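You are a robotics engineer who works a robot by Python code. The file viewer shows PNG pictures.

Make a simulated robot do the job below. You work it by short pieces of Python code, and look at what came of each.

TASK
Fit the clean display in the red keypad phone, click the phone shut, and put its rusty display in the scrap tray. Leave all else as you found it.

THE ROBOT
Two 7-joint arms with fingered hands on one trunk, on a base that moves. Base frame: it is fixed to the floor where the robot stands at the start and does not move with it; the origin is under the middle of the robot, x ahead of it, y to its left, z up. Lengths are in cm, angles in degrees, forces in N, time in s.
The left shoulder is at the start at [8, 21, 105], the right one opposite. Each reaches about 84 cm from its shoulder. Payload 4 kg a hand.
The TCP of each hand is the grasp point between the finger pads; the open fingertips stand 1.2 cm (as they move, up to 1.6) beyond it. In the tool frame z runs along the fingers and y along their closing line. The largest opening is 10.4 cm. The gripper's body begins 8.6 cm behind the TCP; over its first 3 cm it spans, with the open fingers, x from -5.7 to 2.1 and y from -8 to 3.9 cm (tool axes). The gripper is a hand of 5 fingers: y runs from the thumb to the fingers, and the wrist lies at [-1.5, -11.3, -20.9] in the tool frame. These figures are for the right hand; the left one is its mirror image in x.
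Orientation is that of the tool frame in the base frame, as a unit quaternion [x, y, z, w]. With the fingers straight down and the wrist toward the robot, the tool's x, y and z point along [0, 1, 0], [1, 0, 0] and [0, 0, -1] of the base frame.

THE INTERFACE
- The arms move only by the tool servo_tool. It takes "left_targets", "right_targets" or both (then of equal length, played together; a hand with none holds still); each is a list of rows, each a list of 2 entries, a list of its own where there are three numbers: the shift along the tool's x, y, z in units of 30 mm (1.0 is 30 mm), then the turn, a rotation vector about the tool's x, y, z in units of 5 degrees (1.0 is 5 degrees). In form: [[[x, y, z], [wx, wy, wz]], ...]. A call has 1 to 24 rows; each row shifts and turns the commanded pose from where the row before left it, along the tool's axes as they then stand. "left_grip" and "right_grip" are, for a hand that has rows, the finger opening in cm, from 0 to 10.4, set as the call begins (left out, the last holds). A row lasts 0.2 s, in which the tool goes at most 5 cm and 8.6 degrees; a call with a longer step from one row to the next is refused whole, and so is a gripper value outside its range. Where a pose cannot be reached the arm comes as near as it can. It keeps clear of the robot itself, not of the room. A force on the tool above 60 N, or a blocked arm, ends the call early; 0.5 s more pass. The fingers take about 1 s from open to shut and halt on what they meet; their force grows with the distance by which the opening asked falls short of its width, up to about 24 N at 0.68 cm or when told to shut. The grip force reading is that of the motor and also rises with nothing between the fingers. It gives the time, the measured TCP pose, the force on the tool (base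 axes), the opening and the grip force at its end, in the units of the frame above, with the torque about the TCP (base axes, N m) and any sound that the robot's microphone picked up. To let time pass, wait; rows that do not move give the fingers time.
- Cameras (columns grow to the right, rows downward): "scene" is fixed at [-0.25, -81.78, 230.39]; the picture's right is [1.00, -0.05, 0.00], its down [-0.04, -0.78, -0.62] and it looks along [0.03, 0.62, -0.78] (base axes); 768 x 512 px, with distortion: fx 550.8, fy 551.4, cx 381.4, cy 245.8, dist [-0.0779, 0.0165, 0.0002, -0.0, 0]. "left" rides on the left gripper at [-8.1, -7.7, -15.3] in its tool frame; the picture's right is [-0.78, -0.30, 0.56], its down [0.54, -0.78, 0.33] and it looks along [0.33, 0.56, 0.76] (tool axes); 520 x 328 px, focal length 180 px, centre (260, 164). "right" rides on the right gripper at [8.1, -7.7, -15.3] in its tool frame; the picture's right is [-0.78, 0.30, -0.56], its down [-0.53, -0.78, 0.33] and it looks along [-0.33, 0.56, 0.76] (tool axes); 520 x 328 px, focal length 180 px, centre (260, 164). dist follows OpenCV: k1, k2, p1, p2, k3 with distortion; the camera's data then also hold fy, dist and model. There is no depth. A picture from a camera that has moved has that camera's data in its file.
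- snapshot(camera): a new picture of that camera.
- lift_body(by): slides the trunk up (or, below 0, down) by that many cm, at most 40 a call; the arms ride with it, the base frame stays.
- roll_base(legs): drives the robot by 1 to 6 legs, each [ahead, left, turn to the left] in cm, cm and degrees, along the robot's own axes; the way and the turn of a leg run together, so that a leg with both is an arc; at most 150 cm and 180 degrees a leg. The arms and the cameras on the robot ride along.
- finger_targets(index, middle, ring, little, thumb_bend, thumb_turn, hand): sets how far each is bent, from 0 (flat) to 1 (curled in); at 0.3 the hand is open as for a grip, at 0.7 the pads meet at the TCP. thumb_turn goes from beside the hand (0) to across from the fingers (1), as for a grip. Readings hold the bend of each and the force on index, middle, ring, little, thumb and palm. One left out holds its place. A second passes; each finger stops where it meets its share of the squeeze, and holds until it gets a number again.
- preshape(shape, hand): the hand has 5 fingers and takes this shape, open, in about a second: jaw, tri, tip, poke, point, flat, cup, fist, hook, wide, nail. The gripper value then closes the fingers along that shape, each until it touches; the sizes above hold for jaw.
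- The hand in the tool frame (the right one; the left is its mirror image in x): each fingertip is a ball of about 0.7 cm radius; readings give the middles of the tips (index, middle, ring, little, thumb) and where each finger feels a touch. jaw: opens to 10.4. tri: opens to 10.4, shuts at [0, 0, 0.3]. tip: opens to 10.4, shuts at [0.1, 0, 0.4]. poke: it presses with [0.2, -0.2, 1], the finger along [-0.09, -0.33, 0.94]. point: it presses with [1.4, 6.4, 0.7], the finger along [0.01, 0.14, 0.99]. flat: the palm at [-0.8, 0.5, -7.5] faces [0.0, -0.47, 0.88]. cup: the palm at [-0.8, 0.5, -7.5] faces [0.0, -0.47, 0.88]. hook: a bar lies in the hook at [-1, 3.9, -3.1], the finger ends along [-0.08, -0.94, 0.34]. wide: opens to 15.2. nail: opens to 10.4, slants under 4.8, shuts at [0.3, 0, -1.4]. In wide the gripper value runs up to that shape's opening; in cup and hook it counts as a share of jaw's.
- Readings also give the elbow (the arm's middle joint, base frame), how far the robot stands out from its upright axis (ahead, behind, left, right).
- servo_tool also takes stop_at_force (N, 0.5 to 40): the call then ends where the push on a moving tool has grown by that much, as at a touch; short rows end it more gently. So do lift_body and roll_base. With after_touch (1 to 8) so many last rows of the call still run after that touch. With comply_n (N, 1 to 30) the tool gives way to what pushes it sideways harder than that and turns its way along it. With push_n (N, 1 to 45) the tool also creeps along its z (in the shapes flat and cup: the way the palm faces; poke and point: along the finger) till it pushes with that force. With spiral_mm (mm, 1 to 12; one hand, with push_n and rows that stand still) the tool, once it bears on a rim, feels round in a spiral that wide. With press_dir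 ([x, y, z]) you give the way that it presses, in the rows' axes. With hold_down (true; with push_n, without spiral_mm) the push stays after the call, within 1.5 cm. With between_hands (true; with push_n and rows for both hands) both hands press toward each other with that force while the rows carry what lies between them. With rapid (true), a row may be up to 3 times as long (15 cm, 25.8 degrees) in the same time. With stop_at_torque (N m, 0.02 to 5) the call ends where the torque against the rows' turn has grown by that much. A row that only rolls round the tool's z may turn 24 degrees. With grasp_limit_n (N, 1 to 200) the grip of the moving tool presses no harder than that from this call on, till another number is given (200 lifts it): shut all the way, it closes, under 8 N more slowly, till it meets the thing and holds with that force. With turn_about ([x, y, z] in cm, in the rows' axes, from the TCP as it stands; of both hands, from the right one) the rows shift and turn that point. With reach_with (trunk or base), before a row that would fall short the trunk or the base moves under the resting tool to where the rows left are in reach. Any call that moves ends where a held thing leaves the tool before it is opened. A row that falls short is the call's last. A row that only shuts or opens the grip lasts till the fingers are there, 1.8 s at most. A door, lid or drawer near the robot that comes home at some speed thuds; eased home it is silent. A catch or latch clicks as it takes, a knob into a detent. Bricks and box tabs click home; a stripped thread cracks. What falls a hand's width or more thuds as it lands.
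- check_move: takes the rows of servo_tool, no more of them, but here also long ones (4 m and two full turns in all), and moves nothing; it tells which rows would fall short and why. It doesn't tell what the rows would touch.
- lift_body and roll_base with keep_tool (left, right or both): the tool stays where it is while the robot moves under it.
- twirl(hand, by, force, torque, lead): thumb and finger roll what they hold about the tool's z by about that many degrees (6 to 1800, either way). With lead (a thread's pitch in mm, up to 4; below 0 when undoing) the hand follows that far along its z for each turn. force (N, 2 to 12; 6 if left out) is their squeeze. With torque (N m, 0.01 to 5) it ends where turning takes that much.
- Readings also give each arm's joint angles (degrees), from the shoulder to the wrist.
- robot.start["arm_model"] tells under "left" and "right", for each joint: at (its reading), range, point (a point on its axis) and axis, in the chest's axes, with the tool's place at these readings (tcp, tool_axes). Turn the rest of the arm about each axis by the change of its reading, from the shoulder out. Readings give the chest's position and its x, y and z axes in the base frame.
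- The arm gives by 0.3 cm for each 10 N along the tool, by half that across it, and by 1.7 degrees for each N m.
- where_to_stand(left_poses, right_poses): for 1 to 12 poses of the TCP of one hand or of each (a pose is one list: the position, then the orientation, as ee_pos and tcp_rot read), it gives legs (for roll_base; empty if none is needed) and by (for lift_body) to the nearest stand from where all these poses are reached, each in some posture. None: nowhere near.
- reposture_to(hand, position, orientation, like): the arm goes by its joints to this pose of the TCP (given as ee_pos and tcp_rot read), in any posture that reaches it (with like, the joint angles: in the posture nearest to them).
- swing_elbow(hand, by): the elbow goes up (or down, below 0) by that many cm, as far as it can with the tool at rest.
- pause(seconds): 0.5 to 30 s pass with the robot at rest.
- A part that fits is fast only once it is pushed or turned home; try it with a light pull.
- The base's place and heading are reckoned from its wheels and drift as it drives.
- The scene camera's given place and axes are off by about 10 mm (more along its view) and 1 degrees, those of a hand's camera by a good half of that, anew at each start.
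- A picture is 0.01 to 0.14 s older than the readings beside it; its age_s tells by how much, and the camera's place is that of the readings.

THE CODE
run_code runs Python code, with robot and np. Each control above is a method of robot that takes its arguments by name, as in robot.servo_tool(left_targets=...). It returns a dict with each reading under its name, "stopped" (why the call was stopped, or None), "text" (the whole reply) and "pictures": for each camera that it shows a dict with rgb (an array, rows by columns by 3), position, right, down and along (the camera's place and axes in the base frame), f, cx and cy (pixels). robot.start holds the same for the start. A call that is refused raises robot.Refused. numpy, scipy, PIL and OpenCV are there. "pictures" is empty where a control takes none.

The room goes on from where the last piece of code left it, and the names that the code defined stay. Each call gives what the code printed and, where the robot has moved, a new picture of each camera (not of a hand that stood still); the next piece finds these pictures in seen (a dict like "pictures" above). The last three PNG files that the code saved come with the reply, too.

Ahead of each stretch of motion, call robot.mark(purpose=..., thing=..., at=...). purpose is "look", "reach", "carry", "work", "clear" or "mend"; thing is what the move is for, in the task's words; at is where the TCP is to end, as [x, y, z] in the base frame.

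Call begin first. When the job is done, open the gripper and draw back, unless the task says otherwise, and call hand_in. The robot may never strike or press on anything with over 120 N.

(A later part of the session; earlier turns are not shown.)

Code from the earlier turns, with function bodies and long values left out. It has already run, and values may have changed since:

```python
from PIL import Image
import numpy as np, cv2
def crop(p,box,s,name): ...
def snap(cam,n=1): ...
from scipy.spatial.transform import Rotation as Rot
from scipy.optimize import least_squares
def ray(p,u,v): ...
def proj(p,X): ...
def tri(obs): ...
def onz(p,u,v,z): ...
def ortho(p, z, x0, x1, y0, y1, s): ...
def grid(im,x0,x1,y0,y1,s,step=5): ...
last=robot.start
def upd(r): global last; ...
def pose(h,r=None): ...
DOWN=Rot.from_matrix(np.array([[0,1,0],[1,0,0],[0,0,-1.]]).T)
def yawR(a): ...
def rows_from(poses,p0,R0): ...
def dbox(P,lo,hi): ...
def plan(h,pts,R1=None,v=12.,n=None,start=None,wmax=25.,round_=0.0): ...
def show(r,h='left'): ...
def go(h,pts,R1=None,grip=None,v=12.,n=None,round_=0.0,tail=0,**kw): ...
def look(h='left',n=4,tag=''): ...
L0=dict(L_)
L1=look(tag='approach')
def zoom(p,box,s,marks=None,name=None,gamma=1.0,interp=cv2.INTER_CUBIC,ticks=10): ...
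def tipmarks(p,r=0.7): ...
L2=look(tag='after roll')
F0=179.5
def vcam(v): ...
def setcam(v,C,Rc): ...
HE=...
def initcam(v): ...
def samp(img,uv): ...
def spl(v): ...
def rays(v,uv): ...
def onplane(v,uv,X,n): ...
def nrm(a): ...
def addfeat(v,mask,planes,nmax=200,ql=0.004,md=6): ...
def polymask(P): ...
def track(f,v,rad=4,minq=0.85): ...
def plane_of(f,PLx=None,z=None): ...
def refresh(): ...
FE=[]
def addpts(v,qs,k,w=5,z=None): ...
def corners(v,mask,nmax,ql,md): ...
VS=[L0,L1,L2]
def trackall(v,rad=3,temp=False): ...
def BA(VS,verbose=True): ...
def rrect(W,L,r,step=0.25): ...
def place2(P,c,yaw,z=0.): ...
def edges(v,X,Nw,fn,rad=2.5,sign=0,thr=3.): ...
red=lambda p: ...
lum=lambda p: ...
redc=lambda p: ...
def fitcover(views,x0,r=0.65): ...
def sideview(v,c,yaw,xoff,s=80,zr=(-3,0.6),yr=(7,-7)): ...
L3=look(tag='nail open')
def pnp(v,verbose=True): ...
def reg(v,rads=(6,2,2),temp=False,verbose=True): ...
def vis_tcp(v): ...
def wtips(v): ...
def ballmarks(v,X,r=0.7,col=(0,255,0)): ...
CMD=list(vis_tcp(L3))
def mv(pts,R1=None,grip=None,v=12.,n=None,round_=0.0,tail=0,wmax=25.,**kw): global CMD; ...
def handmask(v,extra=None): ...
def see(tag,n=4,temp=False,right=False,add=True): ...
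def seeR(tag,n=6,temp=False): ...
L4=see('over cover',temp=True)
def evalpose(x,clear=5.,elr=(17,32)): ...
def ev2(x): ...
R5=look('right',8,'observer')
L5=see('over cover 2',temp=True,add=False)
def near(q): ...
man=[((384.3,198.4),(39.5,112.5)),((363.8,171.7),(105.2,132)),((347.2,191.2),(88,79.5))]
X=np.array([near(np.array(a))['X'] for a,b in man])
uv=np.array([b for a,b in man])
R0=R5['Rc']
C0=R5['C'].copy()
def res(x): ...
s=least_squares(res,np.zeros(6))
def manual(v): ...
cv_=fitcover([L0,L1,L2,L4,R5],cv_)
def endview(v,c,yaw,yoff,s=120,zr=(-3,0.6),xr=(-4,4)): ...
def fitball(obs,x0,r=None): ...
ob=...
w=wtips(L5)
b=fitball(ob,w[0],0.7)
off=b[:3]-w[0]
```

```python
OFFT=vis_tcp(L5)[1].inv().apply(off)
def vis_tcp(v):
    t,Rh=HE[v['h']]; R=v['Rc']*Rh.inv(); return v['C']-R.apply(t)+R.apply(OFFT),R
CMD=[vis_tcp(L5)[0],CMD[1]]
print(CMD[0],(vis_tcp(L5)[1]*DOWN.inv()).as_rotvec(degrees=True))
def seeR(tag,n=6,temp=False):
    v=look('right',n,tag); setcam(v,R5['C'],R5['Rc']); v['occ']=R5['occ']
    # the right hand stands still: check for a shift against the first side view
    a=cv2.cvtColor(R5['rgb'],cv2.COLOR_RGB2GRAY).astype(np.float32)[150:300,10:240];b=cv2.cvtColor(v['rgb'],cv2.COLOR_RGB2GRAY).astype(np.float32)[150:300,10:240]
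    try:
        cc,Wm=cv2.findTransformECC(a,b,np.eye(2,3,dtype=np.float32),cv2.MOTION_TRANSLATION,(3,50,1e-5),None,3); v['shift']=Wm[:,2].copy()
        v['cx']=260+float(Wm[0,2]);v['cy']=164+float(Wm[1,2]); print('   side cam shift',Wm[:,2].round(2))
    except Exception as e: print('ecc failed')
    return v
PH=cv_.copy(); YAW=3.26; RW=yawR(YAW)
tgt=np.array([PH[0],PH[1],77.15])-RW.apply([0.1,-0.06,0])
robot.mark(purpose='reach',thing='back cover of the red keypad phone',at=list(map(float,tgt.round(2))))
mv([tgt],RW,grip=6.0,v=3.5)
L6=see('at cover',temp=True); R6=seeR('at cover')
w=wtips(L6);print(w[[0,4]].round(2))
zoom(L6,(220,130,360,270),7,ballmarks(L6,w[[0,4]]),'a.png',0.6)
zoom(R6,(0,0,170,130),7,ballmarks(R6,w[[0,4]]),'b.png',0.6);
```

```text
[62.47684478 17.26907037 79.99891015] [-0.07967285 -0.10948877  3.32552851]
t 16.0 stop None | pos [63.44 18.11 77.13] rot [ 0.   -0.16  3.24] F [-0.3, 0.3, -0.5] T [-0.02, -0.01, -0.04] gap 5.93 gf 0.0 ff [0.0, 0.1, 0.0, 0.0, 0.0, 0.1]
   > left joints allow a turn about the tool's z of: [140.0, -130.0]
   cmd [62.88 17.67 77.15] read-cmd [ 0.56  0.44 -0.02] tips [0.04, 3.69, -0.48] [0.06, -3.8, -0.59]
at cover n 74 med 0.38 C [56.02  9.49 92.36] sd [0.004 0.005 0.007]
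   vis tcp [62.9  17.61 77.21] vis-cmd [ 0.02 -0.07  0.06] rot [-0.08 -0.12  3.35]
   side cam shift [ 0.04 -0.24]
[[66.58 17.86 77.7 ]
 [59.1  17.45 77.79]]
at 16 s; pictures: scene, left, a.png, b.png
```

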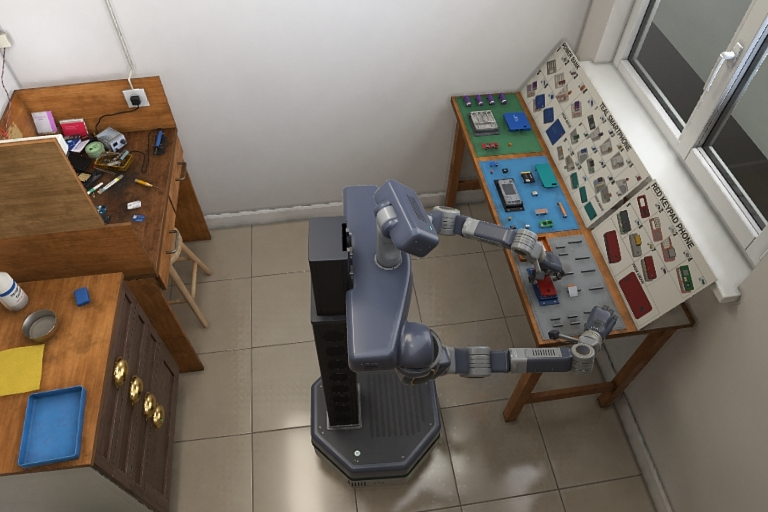

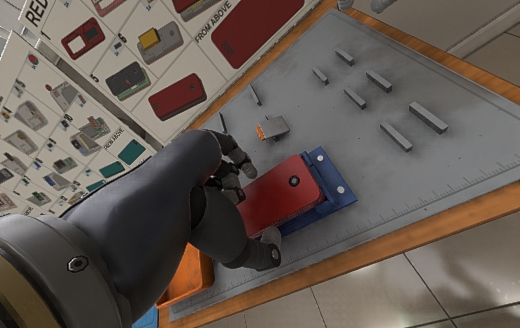

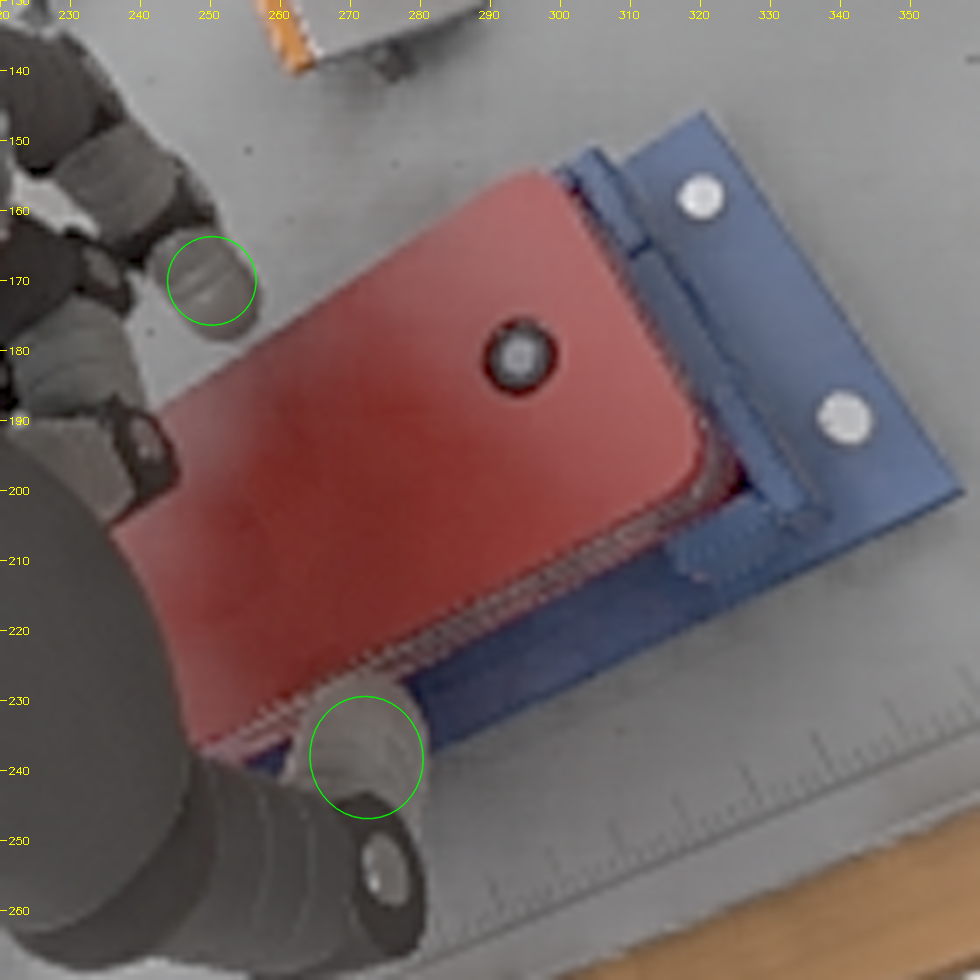

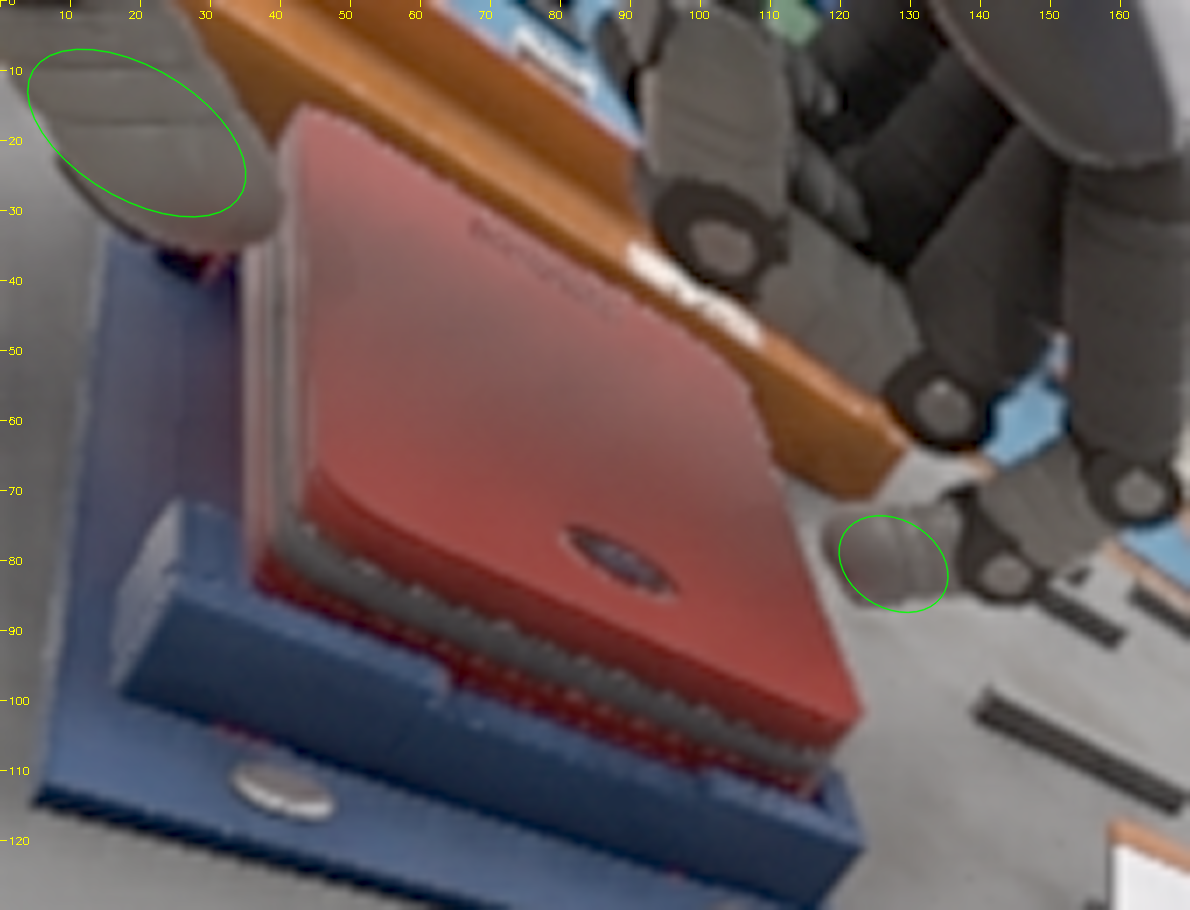

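```python
r=robot.snapshot(camera='left'); print(r.keys()); print(r['text'][:900])
Image.fromarray(endview(R6,PH[:3],YAW,-0.1,110,(-2,2.5),(-5.5,5.5))).save('a.png')
Image.fromarray(endview(R5,PH[:3],YAW,-0.3,110,(0,4.5),(-5.5,5.5))).save('b.png')
```

```text
dict_keys(['stopped', 'text', 'taken', 'pictures'])
taken
at 16 s; pictures: a.png, b.png
```

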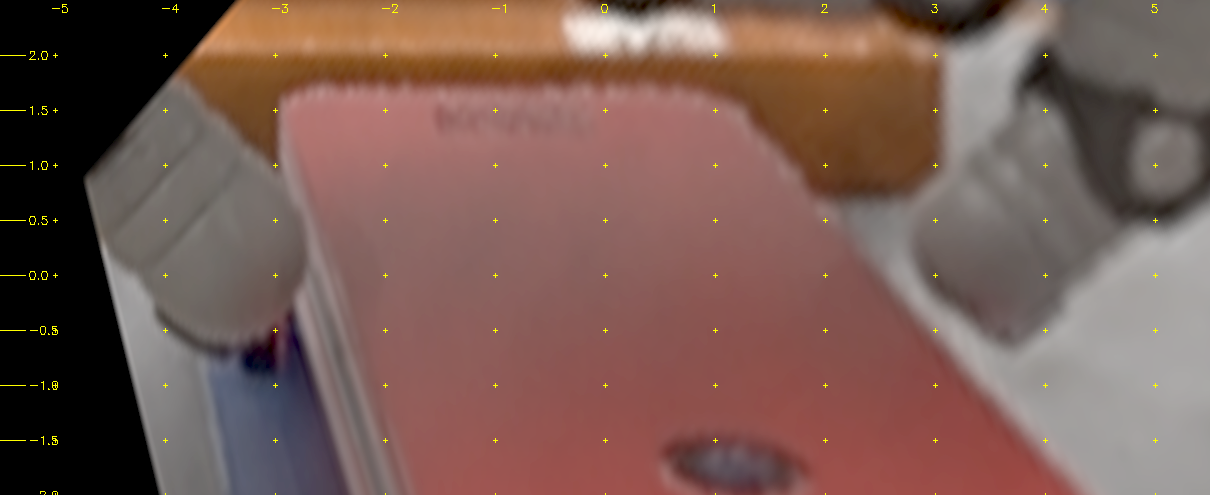

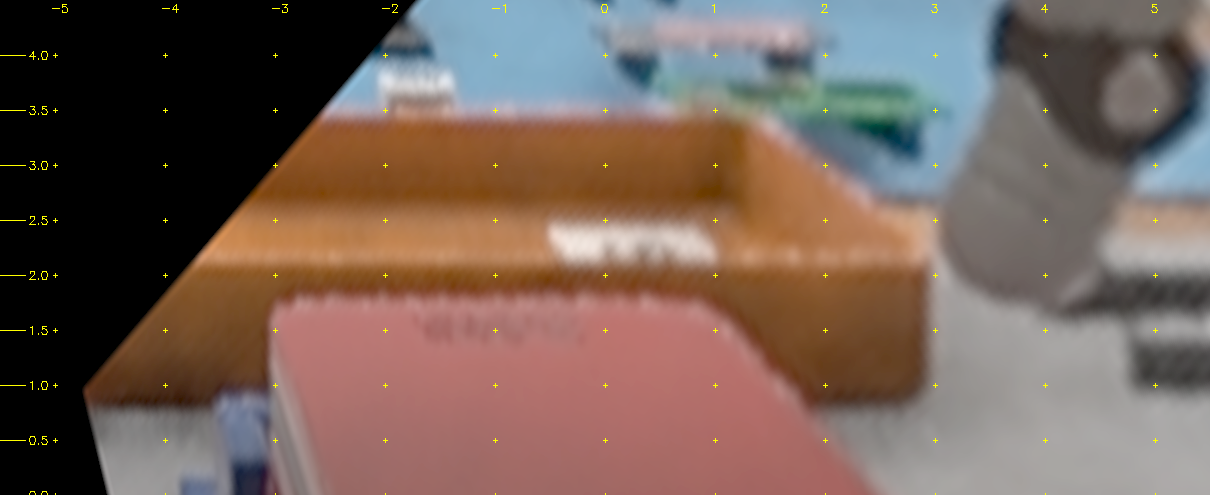

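```python
c_=robot.check_move(left_targets=[[[0,0,0],[0,0,0]]]); print(c_['text'], c_.keys())
p,R=pose('left'); print((p+R.apply(np.array(last['left_fingertips'])))[[0,4]].round(2), last['left_bend'])
FR=[]
def addR(qs,k,w,z=None):
    for q in qs:
        f=dict(ref=R5,q=np.array(q,float),k=k,w=w,z=z,obs={}); X0,n=plane_of(f); f['n']=n; f['X']=onplane(R5,f['q'],X0,n)[0]; FR.append(f)
addR([(39.5,112.5),(105.2,132)],'z',6,74.8); addR([(8,112),(120,142),(17,98),(120,122),(62,97)],'z',4,74.9)
addR([(50,180),(112,186),(52,219),(121,214),(151,189),(181,191),(160,213),(190,212),(199,187),(215,189),(211,210),(227,209),(141,101),(167,114),(201,149),(218,156),(185,122),(202,131),(174,105),(192,114)],'z',4,74.7)
addR([(32.5,294.5),(20,302),(80,284),(140,266),(200,247),(60,305),(150,277)],'mat',4)
addR(corners(R5,polymask([(200,100),(275,70),(330,112),(290,135),(245,165)]),25,0.03,8),'board',5)
def regR(v):
    setcam(v,R5['C'],R5['Rc']); v['cx'],v['cy']=260.,164.
    O=[]
    for f in FR:
        o=track(f,v,2,0.93)
        if o: O.append((f['X'],)+o)
    X=np.array([o[0] for o in O]);uv=np.array([o[1] for o in O]);W=np.array([o[2] for o in O]);R0=R5['Rc']
    def res(x):
        Y=(R0*Rot.from_rotvec(x[3:])).inv().apply(X-R5['C']-x[:3]); return np.einsum('nij,nj->ni',W,Y[:,:2]/Y[:,2:]*F0+[260,164]-uv).ravel()
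    s=least_squares(res,np.zeros(6),loss='cauchy',f_scale=2.); setcam(v,R5['C']+s.x[:3],R0*Rot.from_rotvec(s.x[3:]))
    print('   side cam',len(O),s.x[:3].round(3),np.degrees(s.x[3:]).round(2),np.median(np.abs(s.fun)).round(2))
def seeR(tag,n=6):
    v=look('right',n,tag); v['occ']=R5['occ']; regR(v); return v
regR(R6); R6b=seeR('again')
print(fitcover([L6,R6b],PH))
Image.fromarray(endview(R6b,PH[:3],YAW,-0.1,110,(-2,2.5),(-5.5,5.5))).save('a.png')
```

```text
every row is in reach
left fingertips at the last pose, as now bent (base frame): [[67.1, 18.5, 77.6], [62.9, 19.1, 81.8], [62.5, 20.7, 82.8], [62.4, 21.9, 83.3], [59.6, 18.0, 77.6]] dict_keys(['stopped', 'text', 'every row is in reach', 'left fingertips at the last pose, as now bent (base frame)', 'pictures'])
[[67.12 18.36 77.62]
 [59.64 17.96 77.71]] [0.5, 0.93, 0.96, 0.97, 0.38, 1.0]
   side cam 57 [-0.04  -0.052  0.03 ] [ 0.06 -0.04 -0.04] 0.39
   side cam 57 [-0.04  -0.052  0.03 ] [ 0.06 -0.04 -0.04] 0.39
[62.8  17.79 77.42  3.46  4.97 11.21] med 0.17 87
[62.80016613 17.79250892 77.42295724  3.46482263  4.97374027 11.21302312]
at 16 s; pictures: scene, a.png
```

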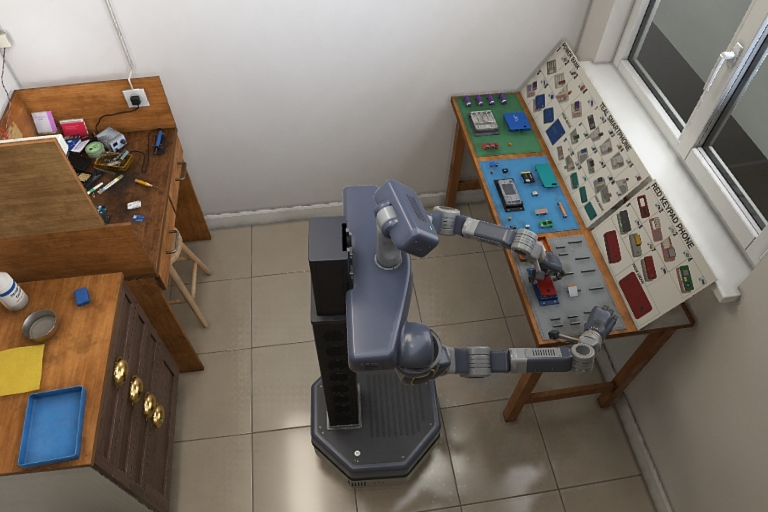

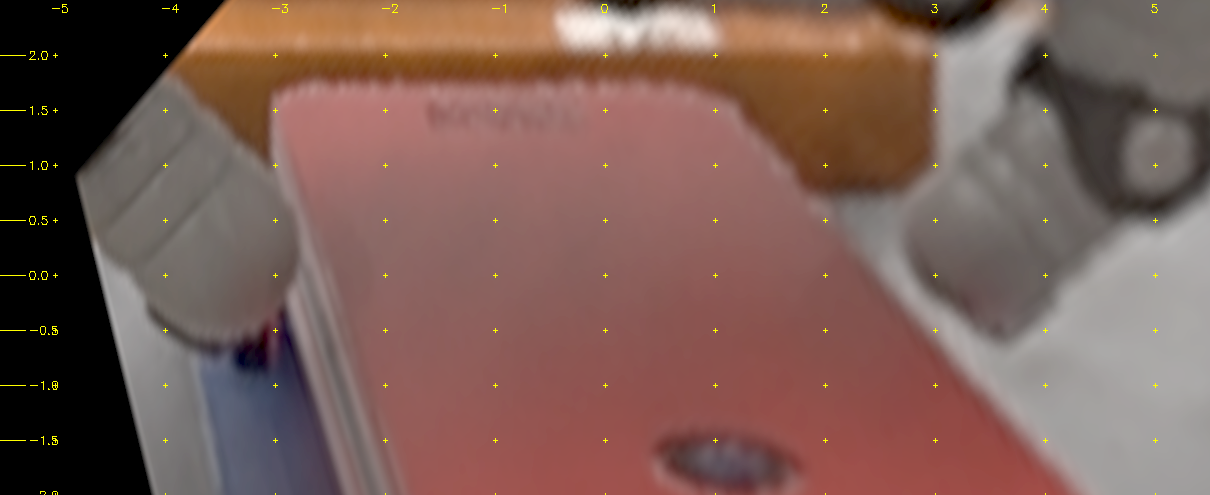

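```python
def snap(cam,n=1): return dict(robot.snapshot(camera=cam)['pictures'][cam])
def both(tag,yoff=-0.1,c=None,zr=(-2,2.5),box=(220,130,360,270),temp=False,add=True):
    L=see(tag,temp=temp,add=add); R=seeR(tag); w=wtips(L); print('   tips',w[[0,4]].round(2).tolist())
    c=PH[:3] if c is None else c
    zoom(L,box,7,None,'a.png',0.65); zoom(R,(0,0,200,160),6,None,'b.png',0.6)
    Image.fromarray(endview(R,c,YAW,yoff,110,zr,(-5.5,5.5))).save('c.png')
    return L,R
mv([CMD[0]+[-0.04,0.08,-0.75]],grip=5.5,n=3)
L7,R7=both('at cover 2',temp=True,add=False)
```

```text
t 16.9 stop None | pos [63.28 18.27 76.44] rot [ 0.   -0.16  3.24] F [-0.2, 0.4, -0.4] T [0.0, 0.0, -0.01] gap 5.5 gf 0.0 ff [0.1, 0.0, 0.1, 0.0, 0.0, 0.1]
   > left joints allow a turn about the tool's z of: [130.0, -70.0]
   cmd [62.84 17.75 76.4 ] read-cmd [0.44 0.52 0.04] tips [0.04, 3.53, -0.98] [-0.01, -3.52, -0.94]
at cover 2 n 73 med 0.45 C [55.99  9.59 91.55] sd [0.004 0.005 0.007]
   vis tcp [62.86 17.71 76.41] vis-cmd [ 0.02 -0.04  0.01] rot [-0.04 -0.08  3.35]
   side cam 57 [-0.006 -0.044  0.035] [ 0.04 -0.05 -0.03] 0.33
   tips [[66.38, 17.96, 77.39], [59.34, 17.5, 77.34]]
at 17 s; pictures: scene, left, a.png, b.png, c.png
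```

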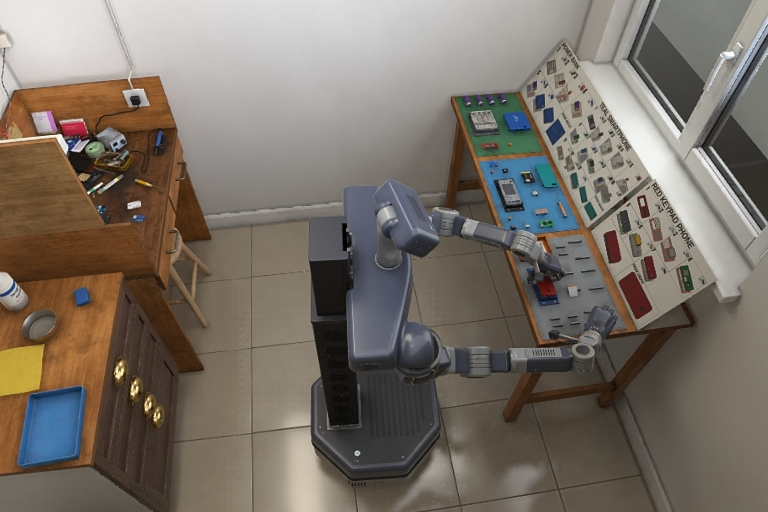

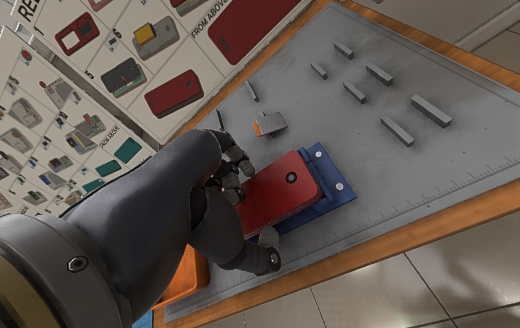

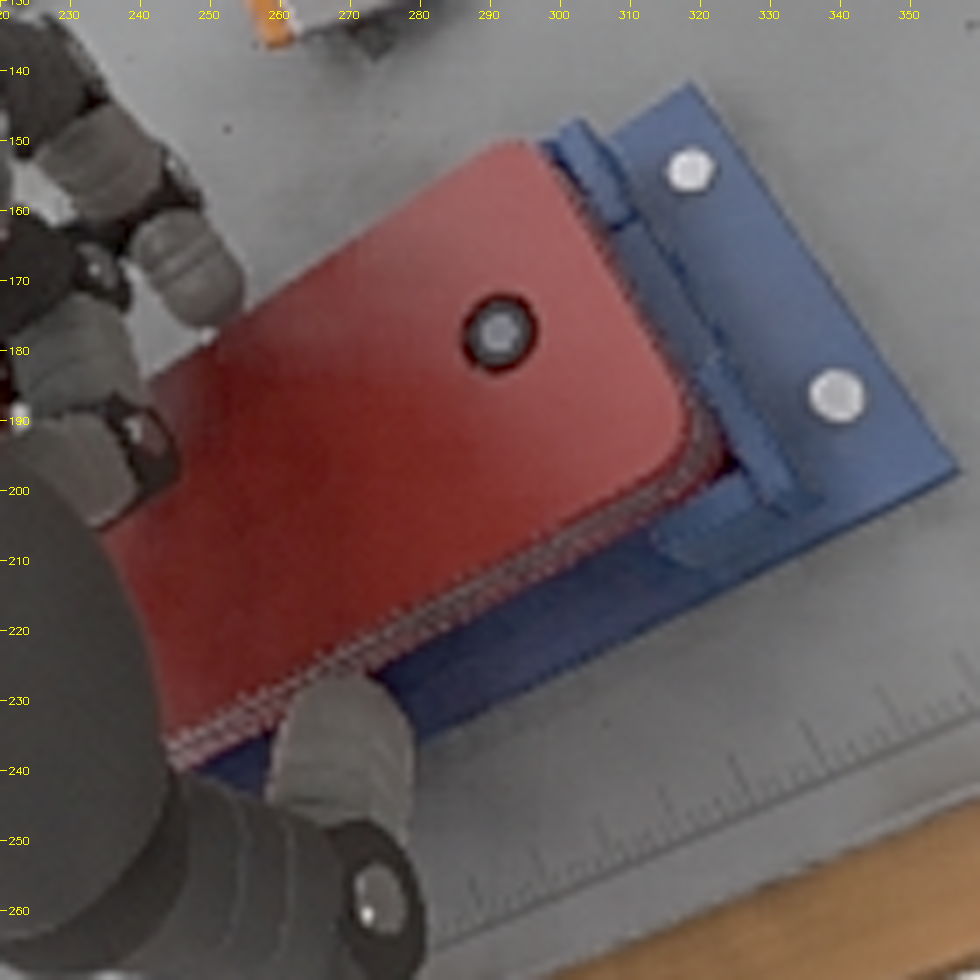

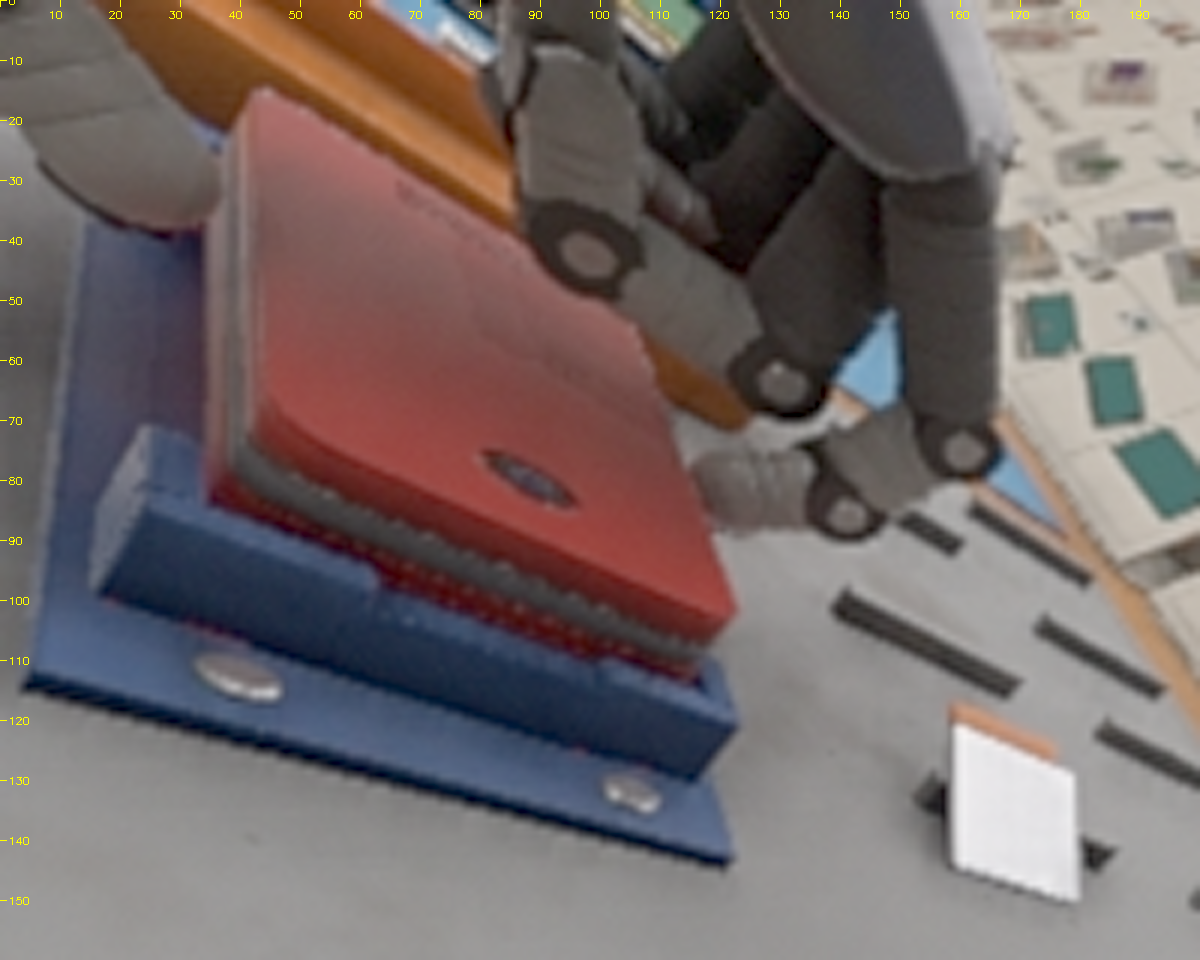

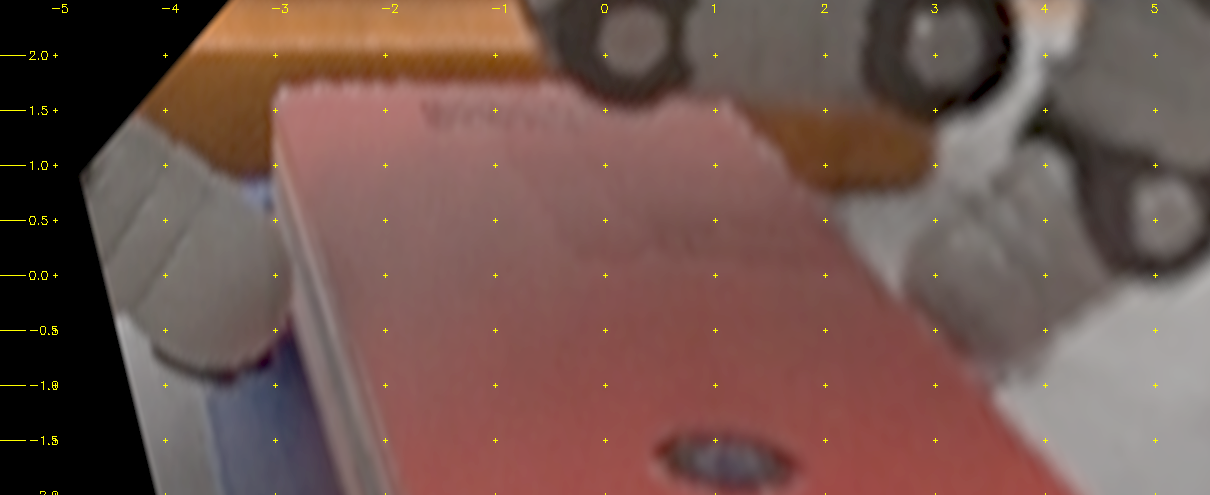

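```python
mv([CMD[0]+[-0.02,0.02,-0.42]],n=2)
def grip(g,lim=None,rows=1,**kw):
    a=dict(left_targets=[[[0,0,0],[0,0,0]]]*rows,left_grip=g)
    if lim: a['grasp_limit_n']=lim
    r=upd(robot.servo_tool(**a,**kw)); show(r); print('   tips',r['left_fingertips'][0],r['left_fingertips'][4]); return r
robot.mark(purpose='work',thing='back cover of the red keypad phone',at=list(map(float,CMD[0].round(2))))
r=grip(0,10)
print(r['text'])
L8,R8=both('cover pinched',temp=True,add=False)
```

```text
t 17.8 stop None | pos [63.4  18.23 75.97] rot [ 0.   -0.16  3.24] F [-0.3, 0.6, -0.5] T [0.0, -0.03, 0.02] gap 5.5 gf 0.0 ff [0.0, 0.1, 0.0, 0.1, 0.0, 0.0]
   > left joints allow a turn about the tool's z of: [130.0, -70.0]
   cmd [62.82 17.77 75.98] read-cmd [ 0.58  0.46 -0.01] tips [0.04, 3.53, -0.98] [-0.01, -3.52, -0.94]
t 18.9 stop None | pos [63.41 18.23 75.94] rot [ 0.   -0.16  3.24] F [-0.3, -0.5, 0.1] T [-0.01, 0.0, -0.01] gap 4.37 gf 10.5 ff [9.1, 0.0, 0.1, 0.1, 8.8, 0.0]
   > left joints allow a turn about the tool's z of: [130.0, -70.0]
   tips [-0.05, 2.98, -1.36] [-0.11, -2.95, -1.43]
time: 18.9
left_ee_pos: [63.41, 18.23, 75.94]
left_tcp_rot: [0.687, 0.727, 0.001, 0.001]
left_wrist_force: [-0.3, -0.5, 0.1]
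left_mean force: [0.25, -0.09, 0.06]
left_wrist_torque: [-0.01, 0.0, -0.01]
left_finger_gap: 4.37
left_grip_force: 10.5
left_shape: nail
left_bend: [0.62, 0.96, 0.98, 0.99, 0.4, 1.0]
left_finger forces: [9.1, 0.0, 0.1, 0.1, 8.8, 0.0]
left_fingertips: [[-0.05, 2.98, -1.36], [0.92, -0.46, -5.22], [2.41, -0.67, -5.99], [3.59, -0.82, -6.63], [-0.11, -2.95, -1.43]]
left_touch: [[-0.11, 2.53, -1.39], -, -, -, [-0.12, -2.51, -1.33]]
left_joint angles: [39.8, 55.0, -69.3, 90.5, 29.0, -78.6, 40.5]
left_elbow: [30.68, 38.05, 86.81]
right_ee_pos: [75.6, 1.07, 80.16]
right_tcp_rot: [0.284, 0.897, 0.296, 0.164]
right_wrist_force: [-0.2, 1.0, -0.3]
right_mean force: [-0.11, 0.0, 0.1]
right_wrist_torque: [-0.01, -0.04, 0.03]
right_finger_gap: 1.45
right_grip_force: 0.0
right_shape: jaw
right_bend: [0.64, 0.64, 0.64, 0.64, 0.64, 1.0]
right_finger forces: [0.0, 0.1, 0.0, 0.1, 0.0, 0.1]
right_fingertips: [[0.52, 1.39, 0.4], [-1.08, 1.39, 0.42], [-2.71, 1.49, 0.03], [-4.24, 1.66, -1.2], [0.08, -1.62, 0.31]]
right_joint angles: [-19.9, 49.0, 32.6, 54.1, 45.1, -60.2, -80.4]
right_elbow: [32.85, -12.41, 83.81]
left joints allow a turn about the tool's z of: [130.0, -70.0]
trunk travel left (down, up): [-42.4, 41.6]
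robot x, y, heading: [4.84, 0.09, 0.3]
stands out: [75.1, 27.0, 45.7, 29.2]
chest position: [5.29, 0.19, 104.67]
chest axes: [[1.0, -0.0001, -0.0033], [0.0001, 1.0, -0.0007], [0.0033, 0.0007, 1.0]]
cover pinched n 73 med 0.42 C [55.97  9.63 91.04] sd [0.004 0.005 0.008]
   vis tcp [62.84 17.75 75.9 ] vis-cmd [ 0.01 -0.03 -0.08] rot [-0.05 -0.09  3.37]
   side cam 57 [ 0.001 -0.042  0.038] [ 0.04 -0.06 -0.03] 0.33
   tips [[65.81, 17.88, 77.26], [59.9, 17.47, 77.32]]
at 19 s; pictures: scene, left, a.png, b.png, c.png
```

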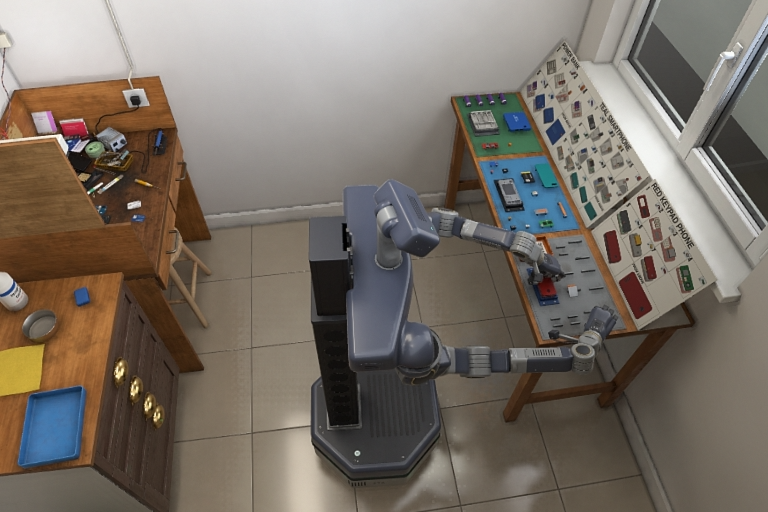

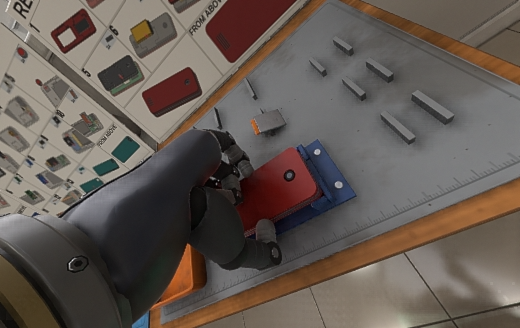

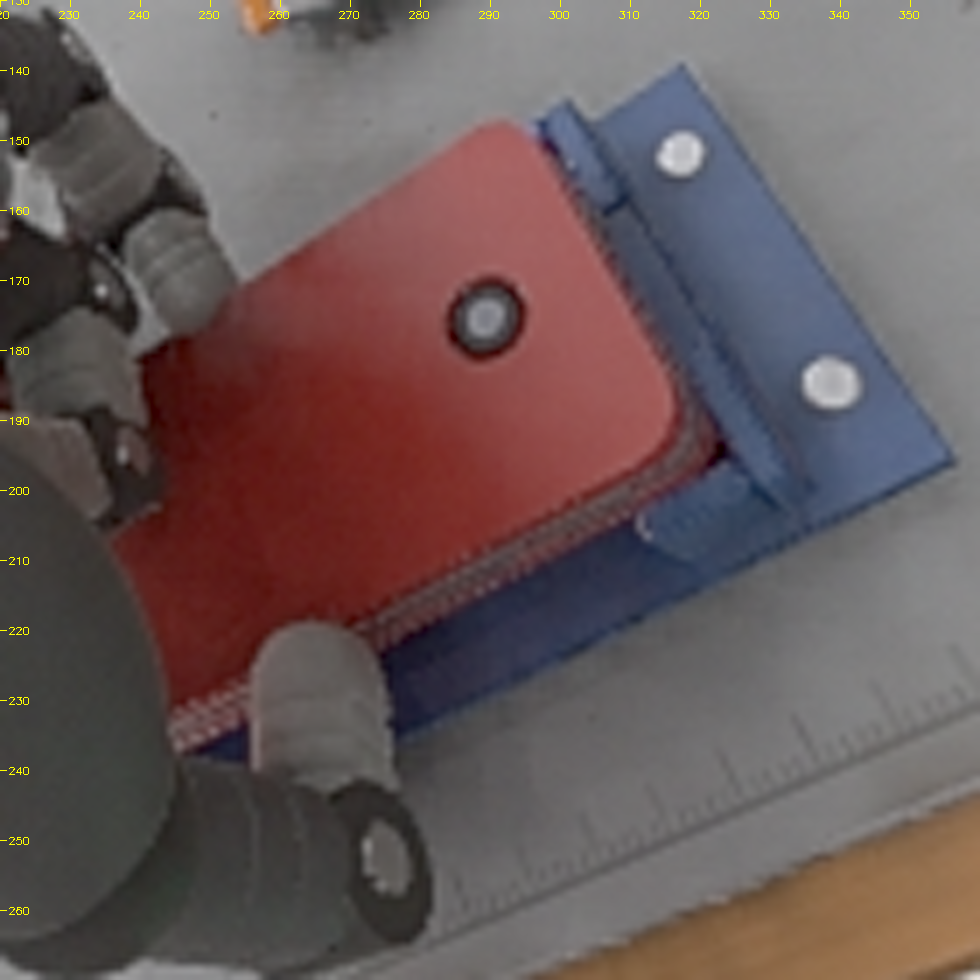

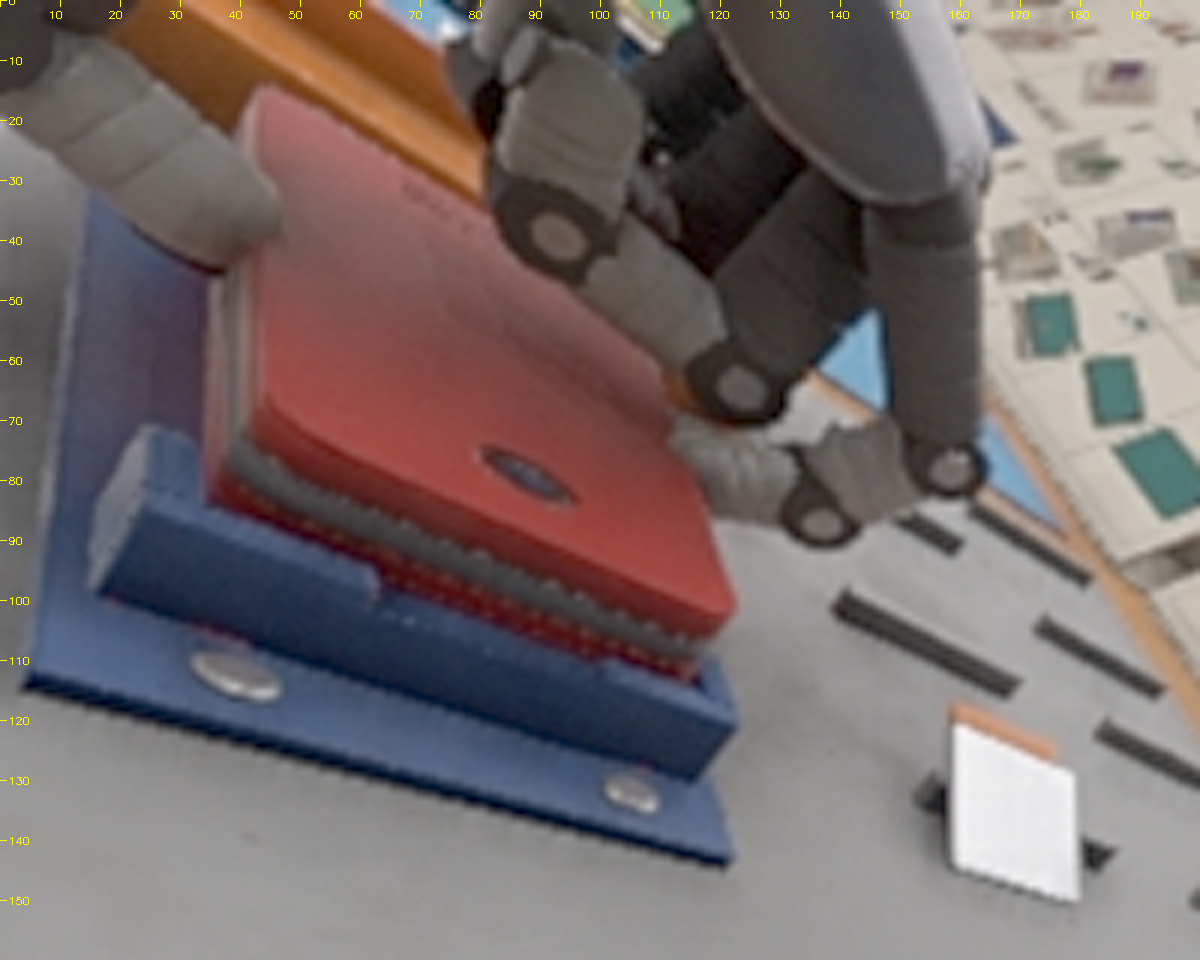

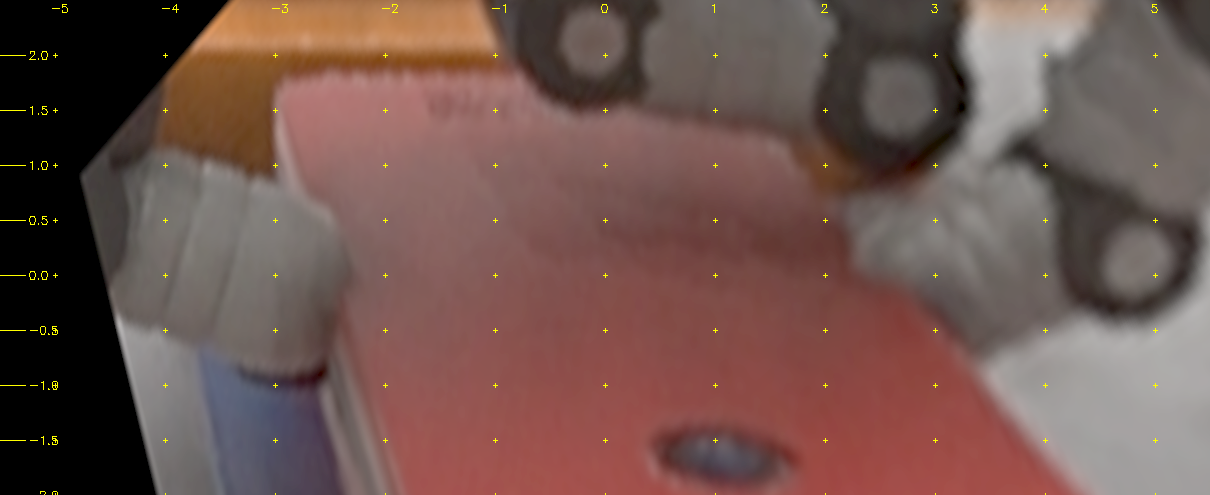

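```python
G={}
G['cover']=dict(cmd=list(CMD),view=L8)
robot.mark(purpose='work',thing='back cover of the red keypad phone',at=list(map(float,(CMD[0]+[0,0,0.6]).round(2))))
r=mv([CMD[0]+[0,0,0.6]],n=4,tail=2,stop_at_force=15); print(r['left_mean force'],r['left_touch'])
L9,R9=both('cover lifted',add=False)
```

```text
t 20.4 stop None | pos [63.25 18.22 76.52] rot [ 0.   -0.16  3.24] F [0.8, 0.1, -1.9] T [-0.01, 0.02, 0.0] gap 4.43 gf 10.1 ff [10.6, 0.0, 0.0, 0.0, 10.6, 0.0]
   > left joints allow a turn about the tool's z of: [140.0, -130.0]
   cmd [62.82 17.77 76.58] read-cmd [ 0.43  0.45 -0.06] tips [-0.26, 3.0, -1.47] [-0.11, -2.95, -1.43]
[-0.04, 0.23, -0.91] [[-0.13, 2.67, -1.33], None, None, None, [-0.1, -2.39, -1.28]]
cover lifted n 73 med 0.45 C [55.92  9.63 91.65] sd [0.004 0.005 0.007]
   vis tcp [62.8  17.74 76.5 ] vis-cmd [-0.02 -0.03 -0.08] rot [-0.07 -0.12  3.32]
   side cam 56 [ 0.004 -0.047  0.035] [ 0.04 -0.06 -0.03] 0.3
   tips [[65.81, 17.66, 77.98], [59.86, 17.47, 77.93]]
at 20 s; pictures: scene, left, a.png, b.png, c.png
```

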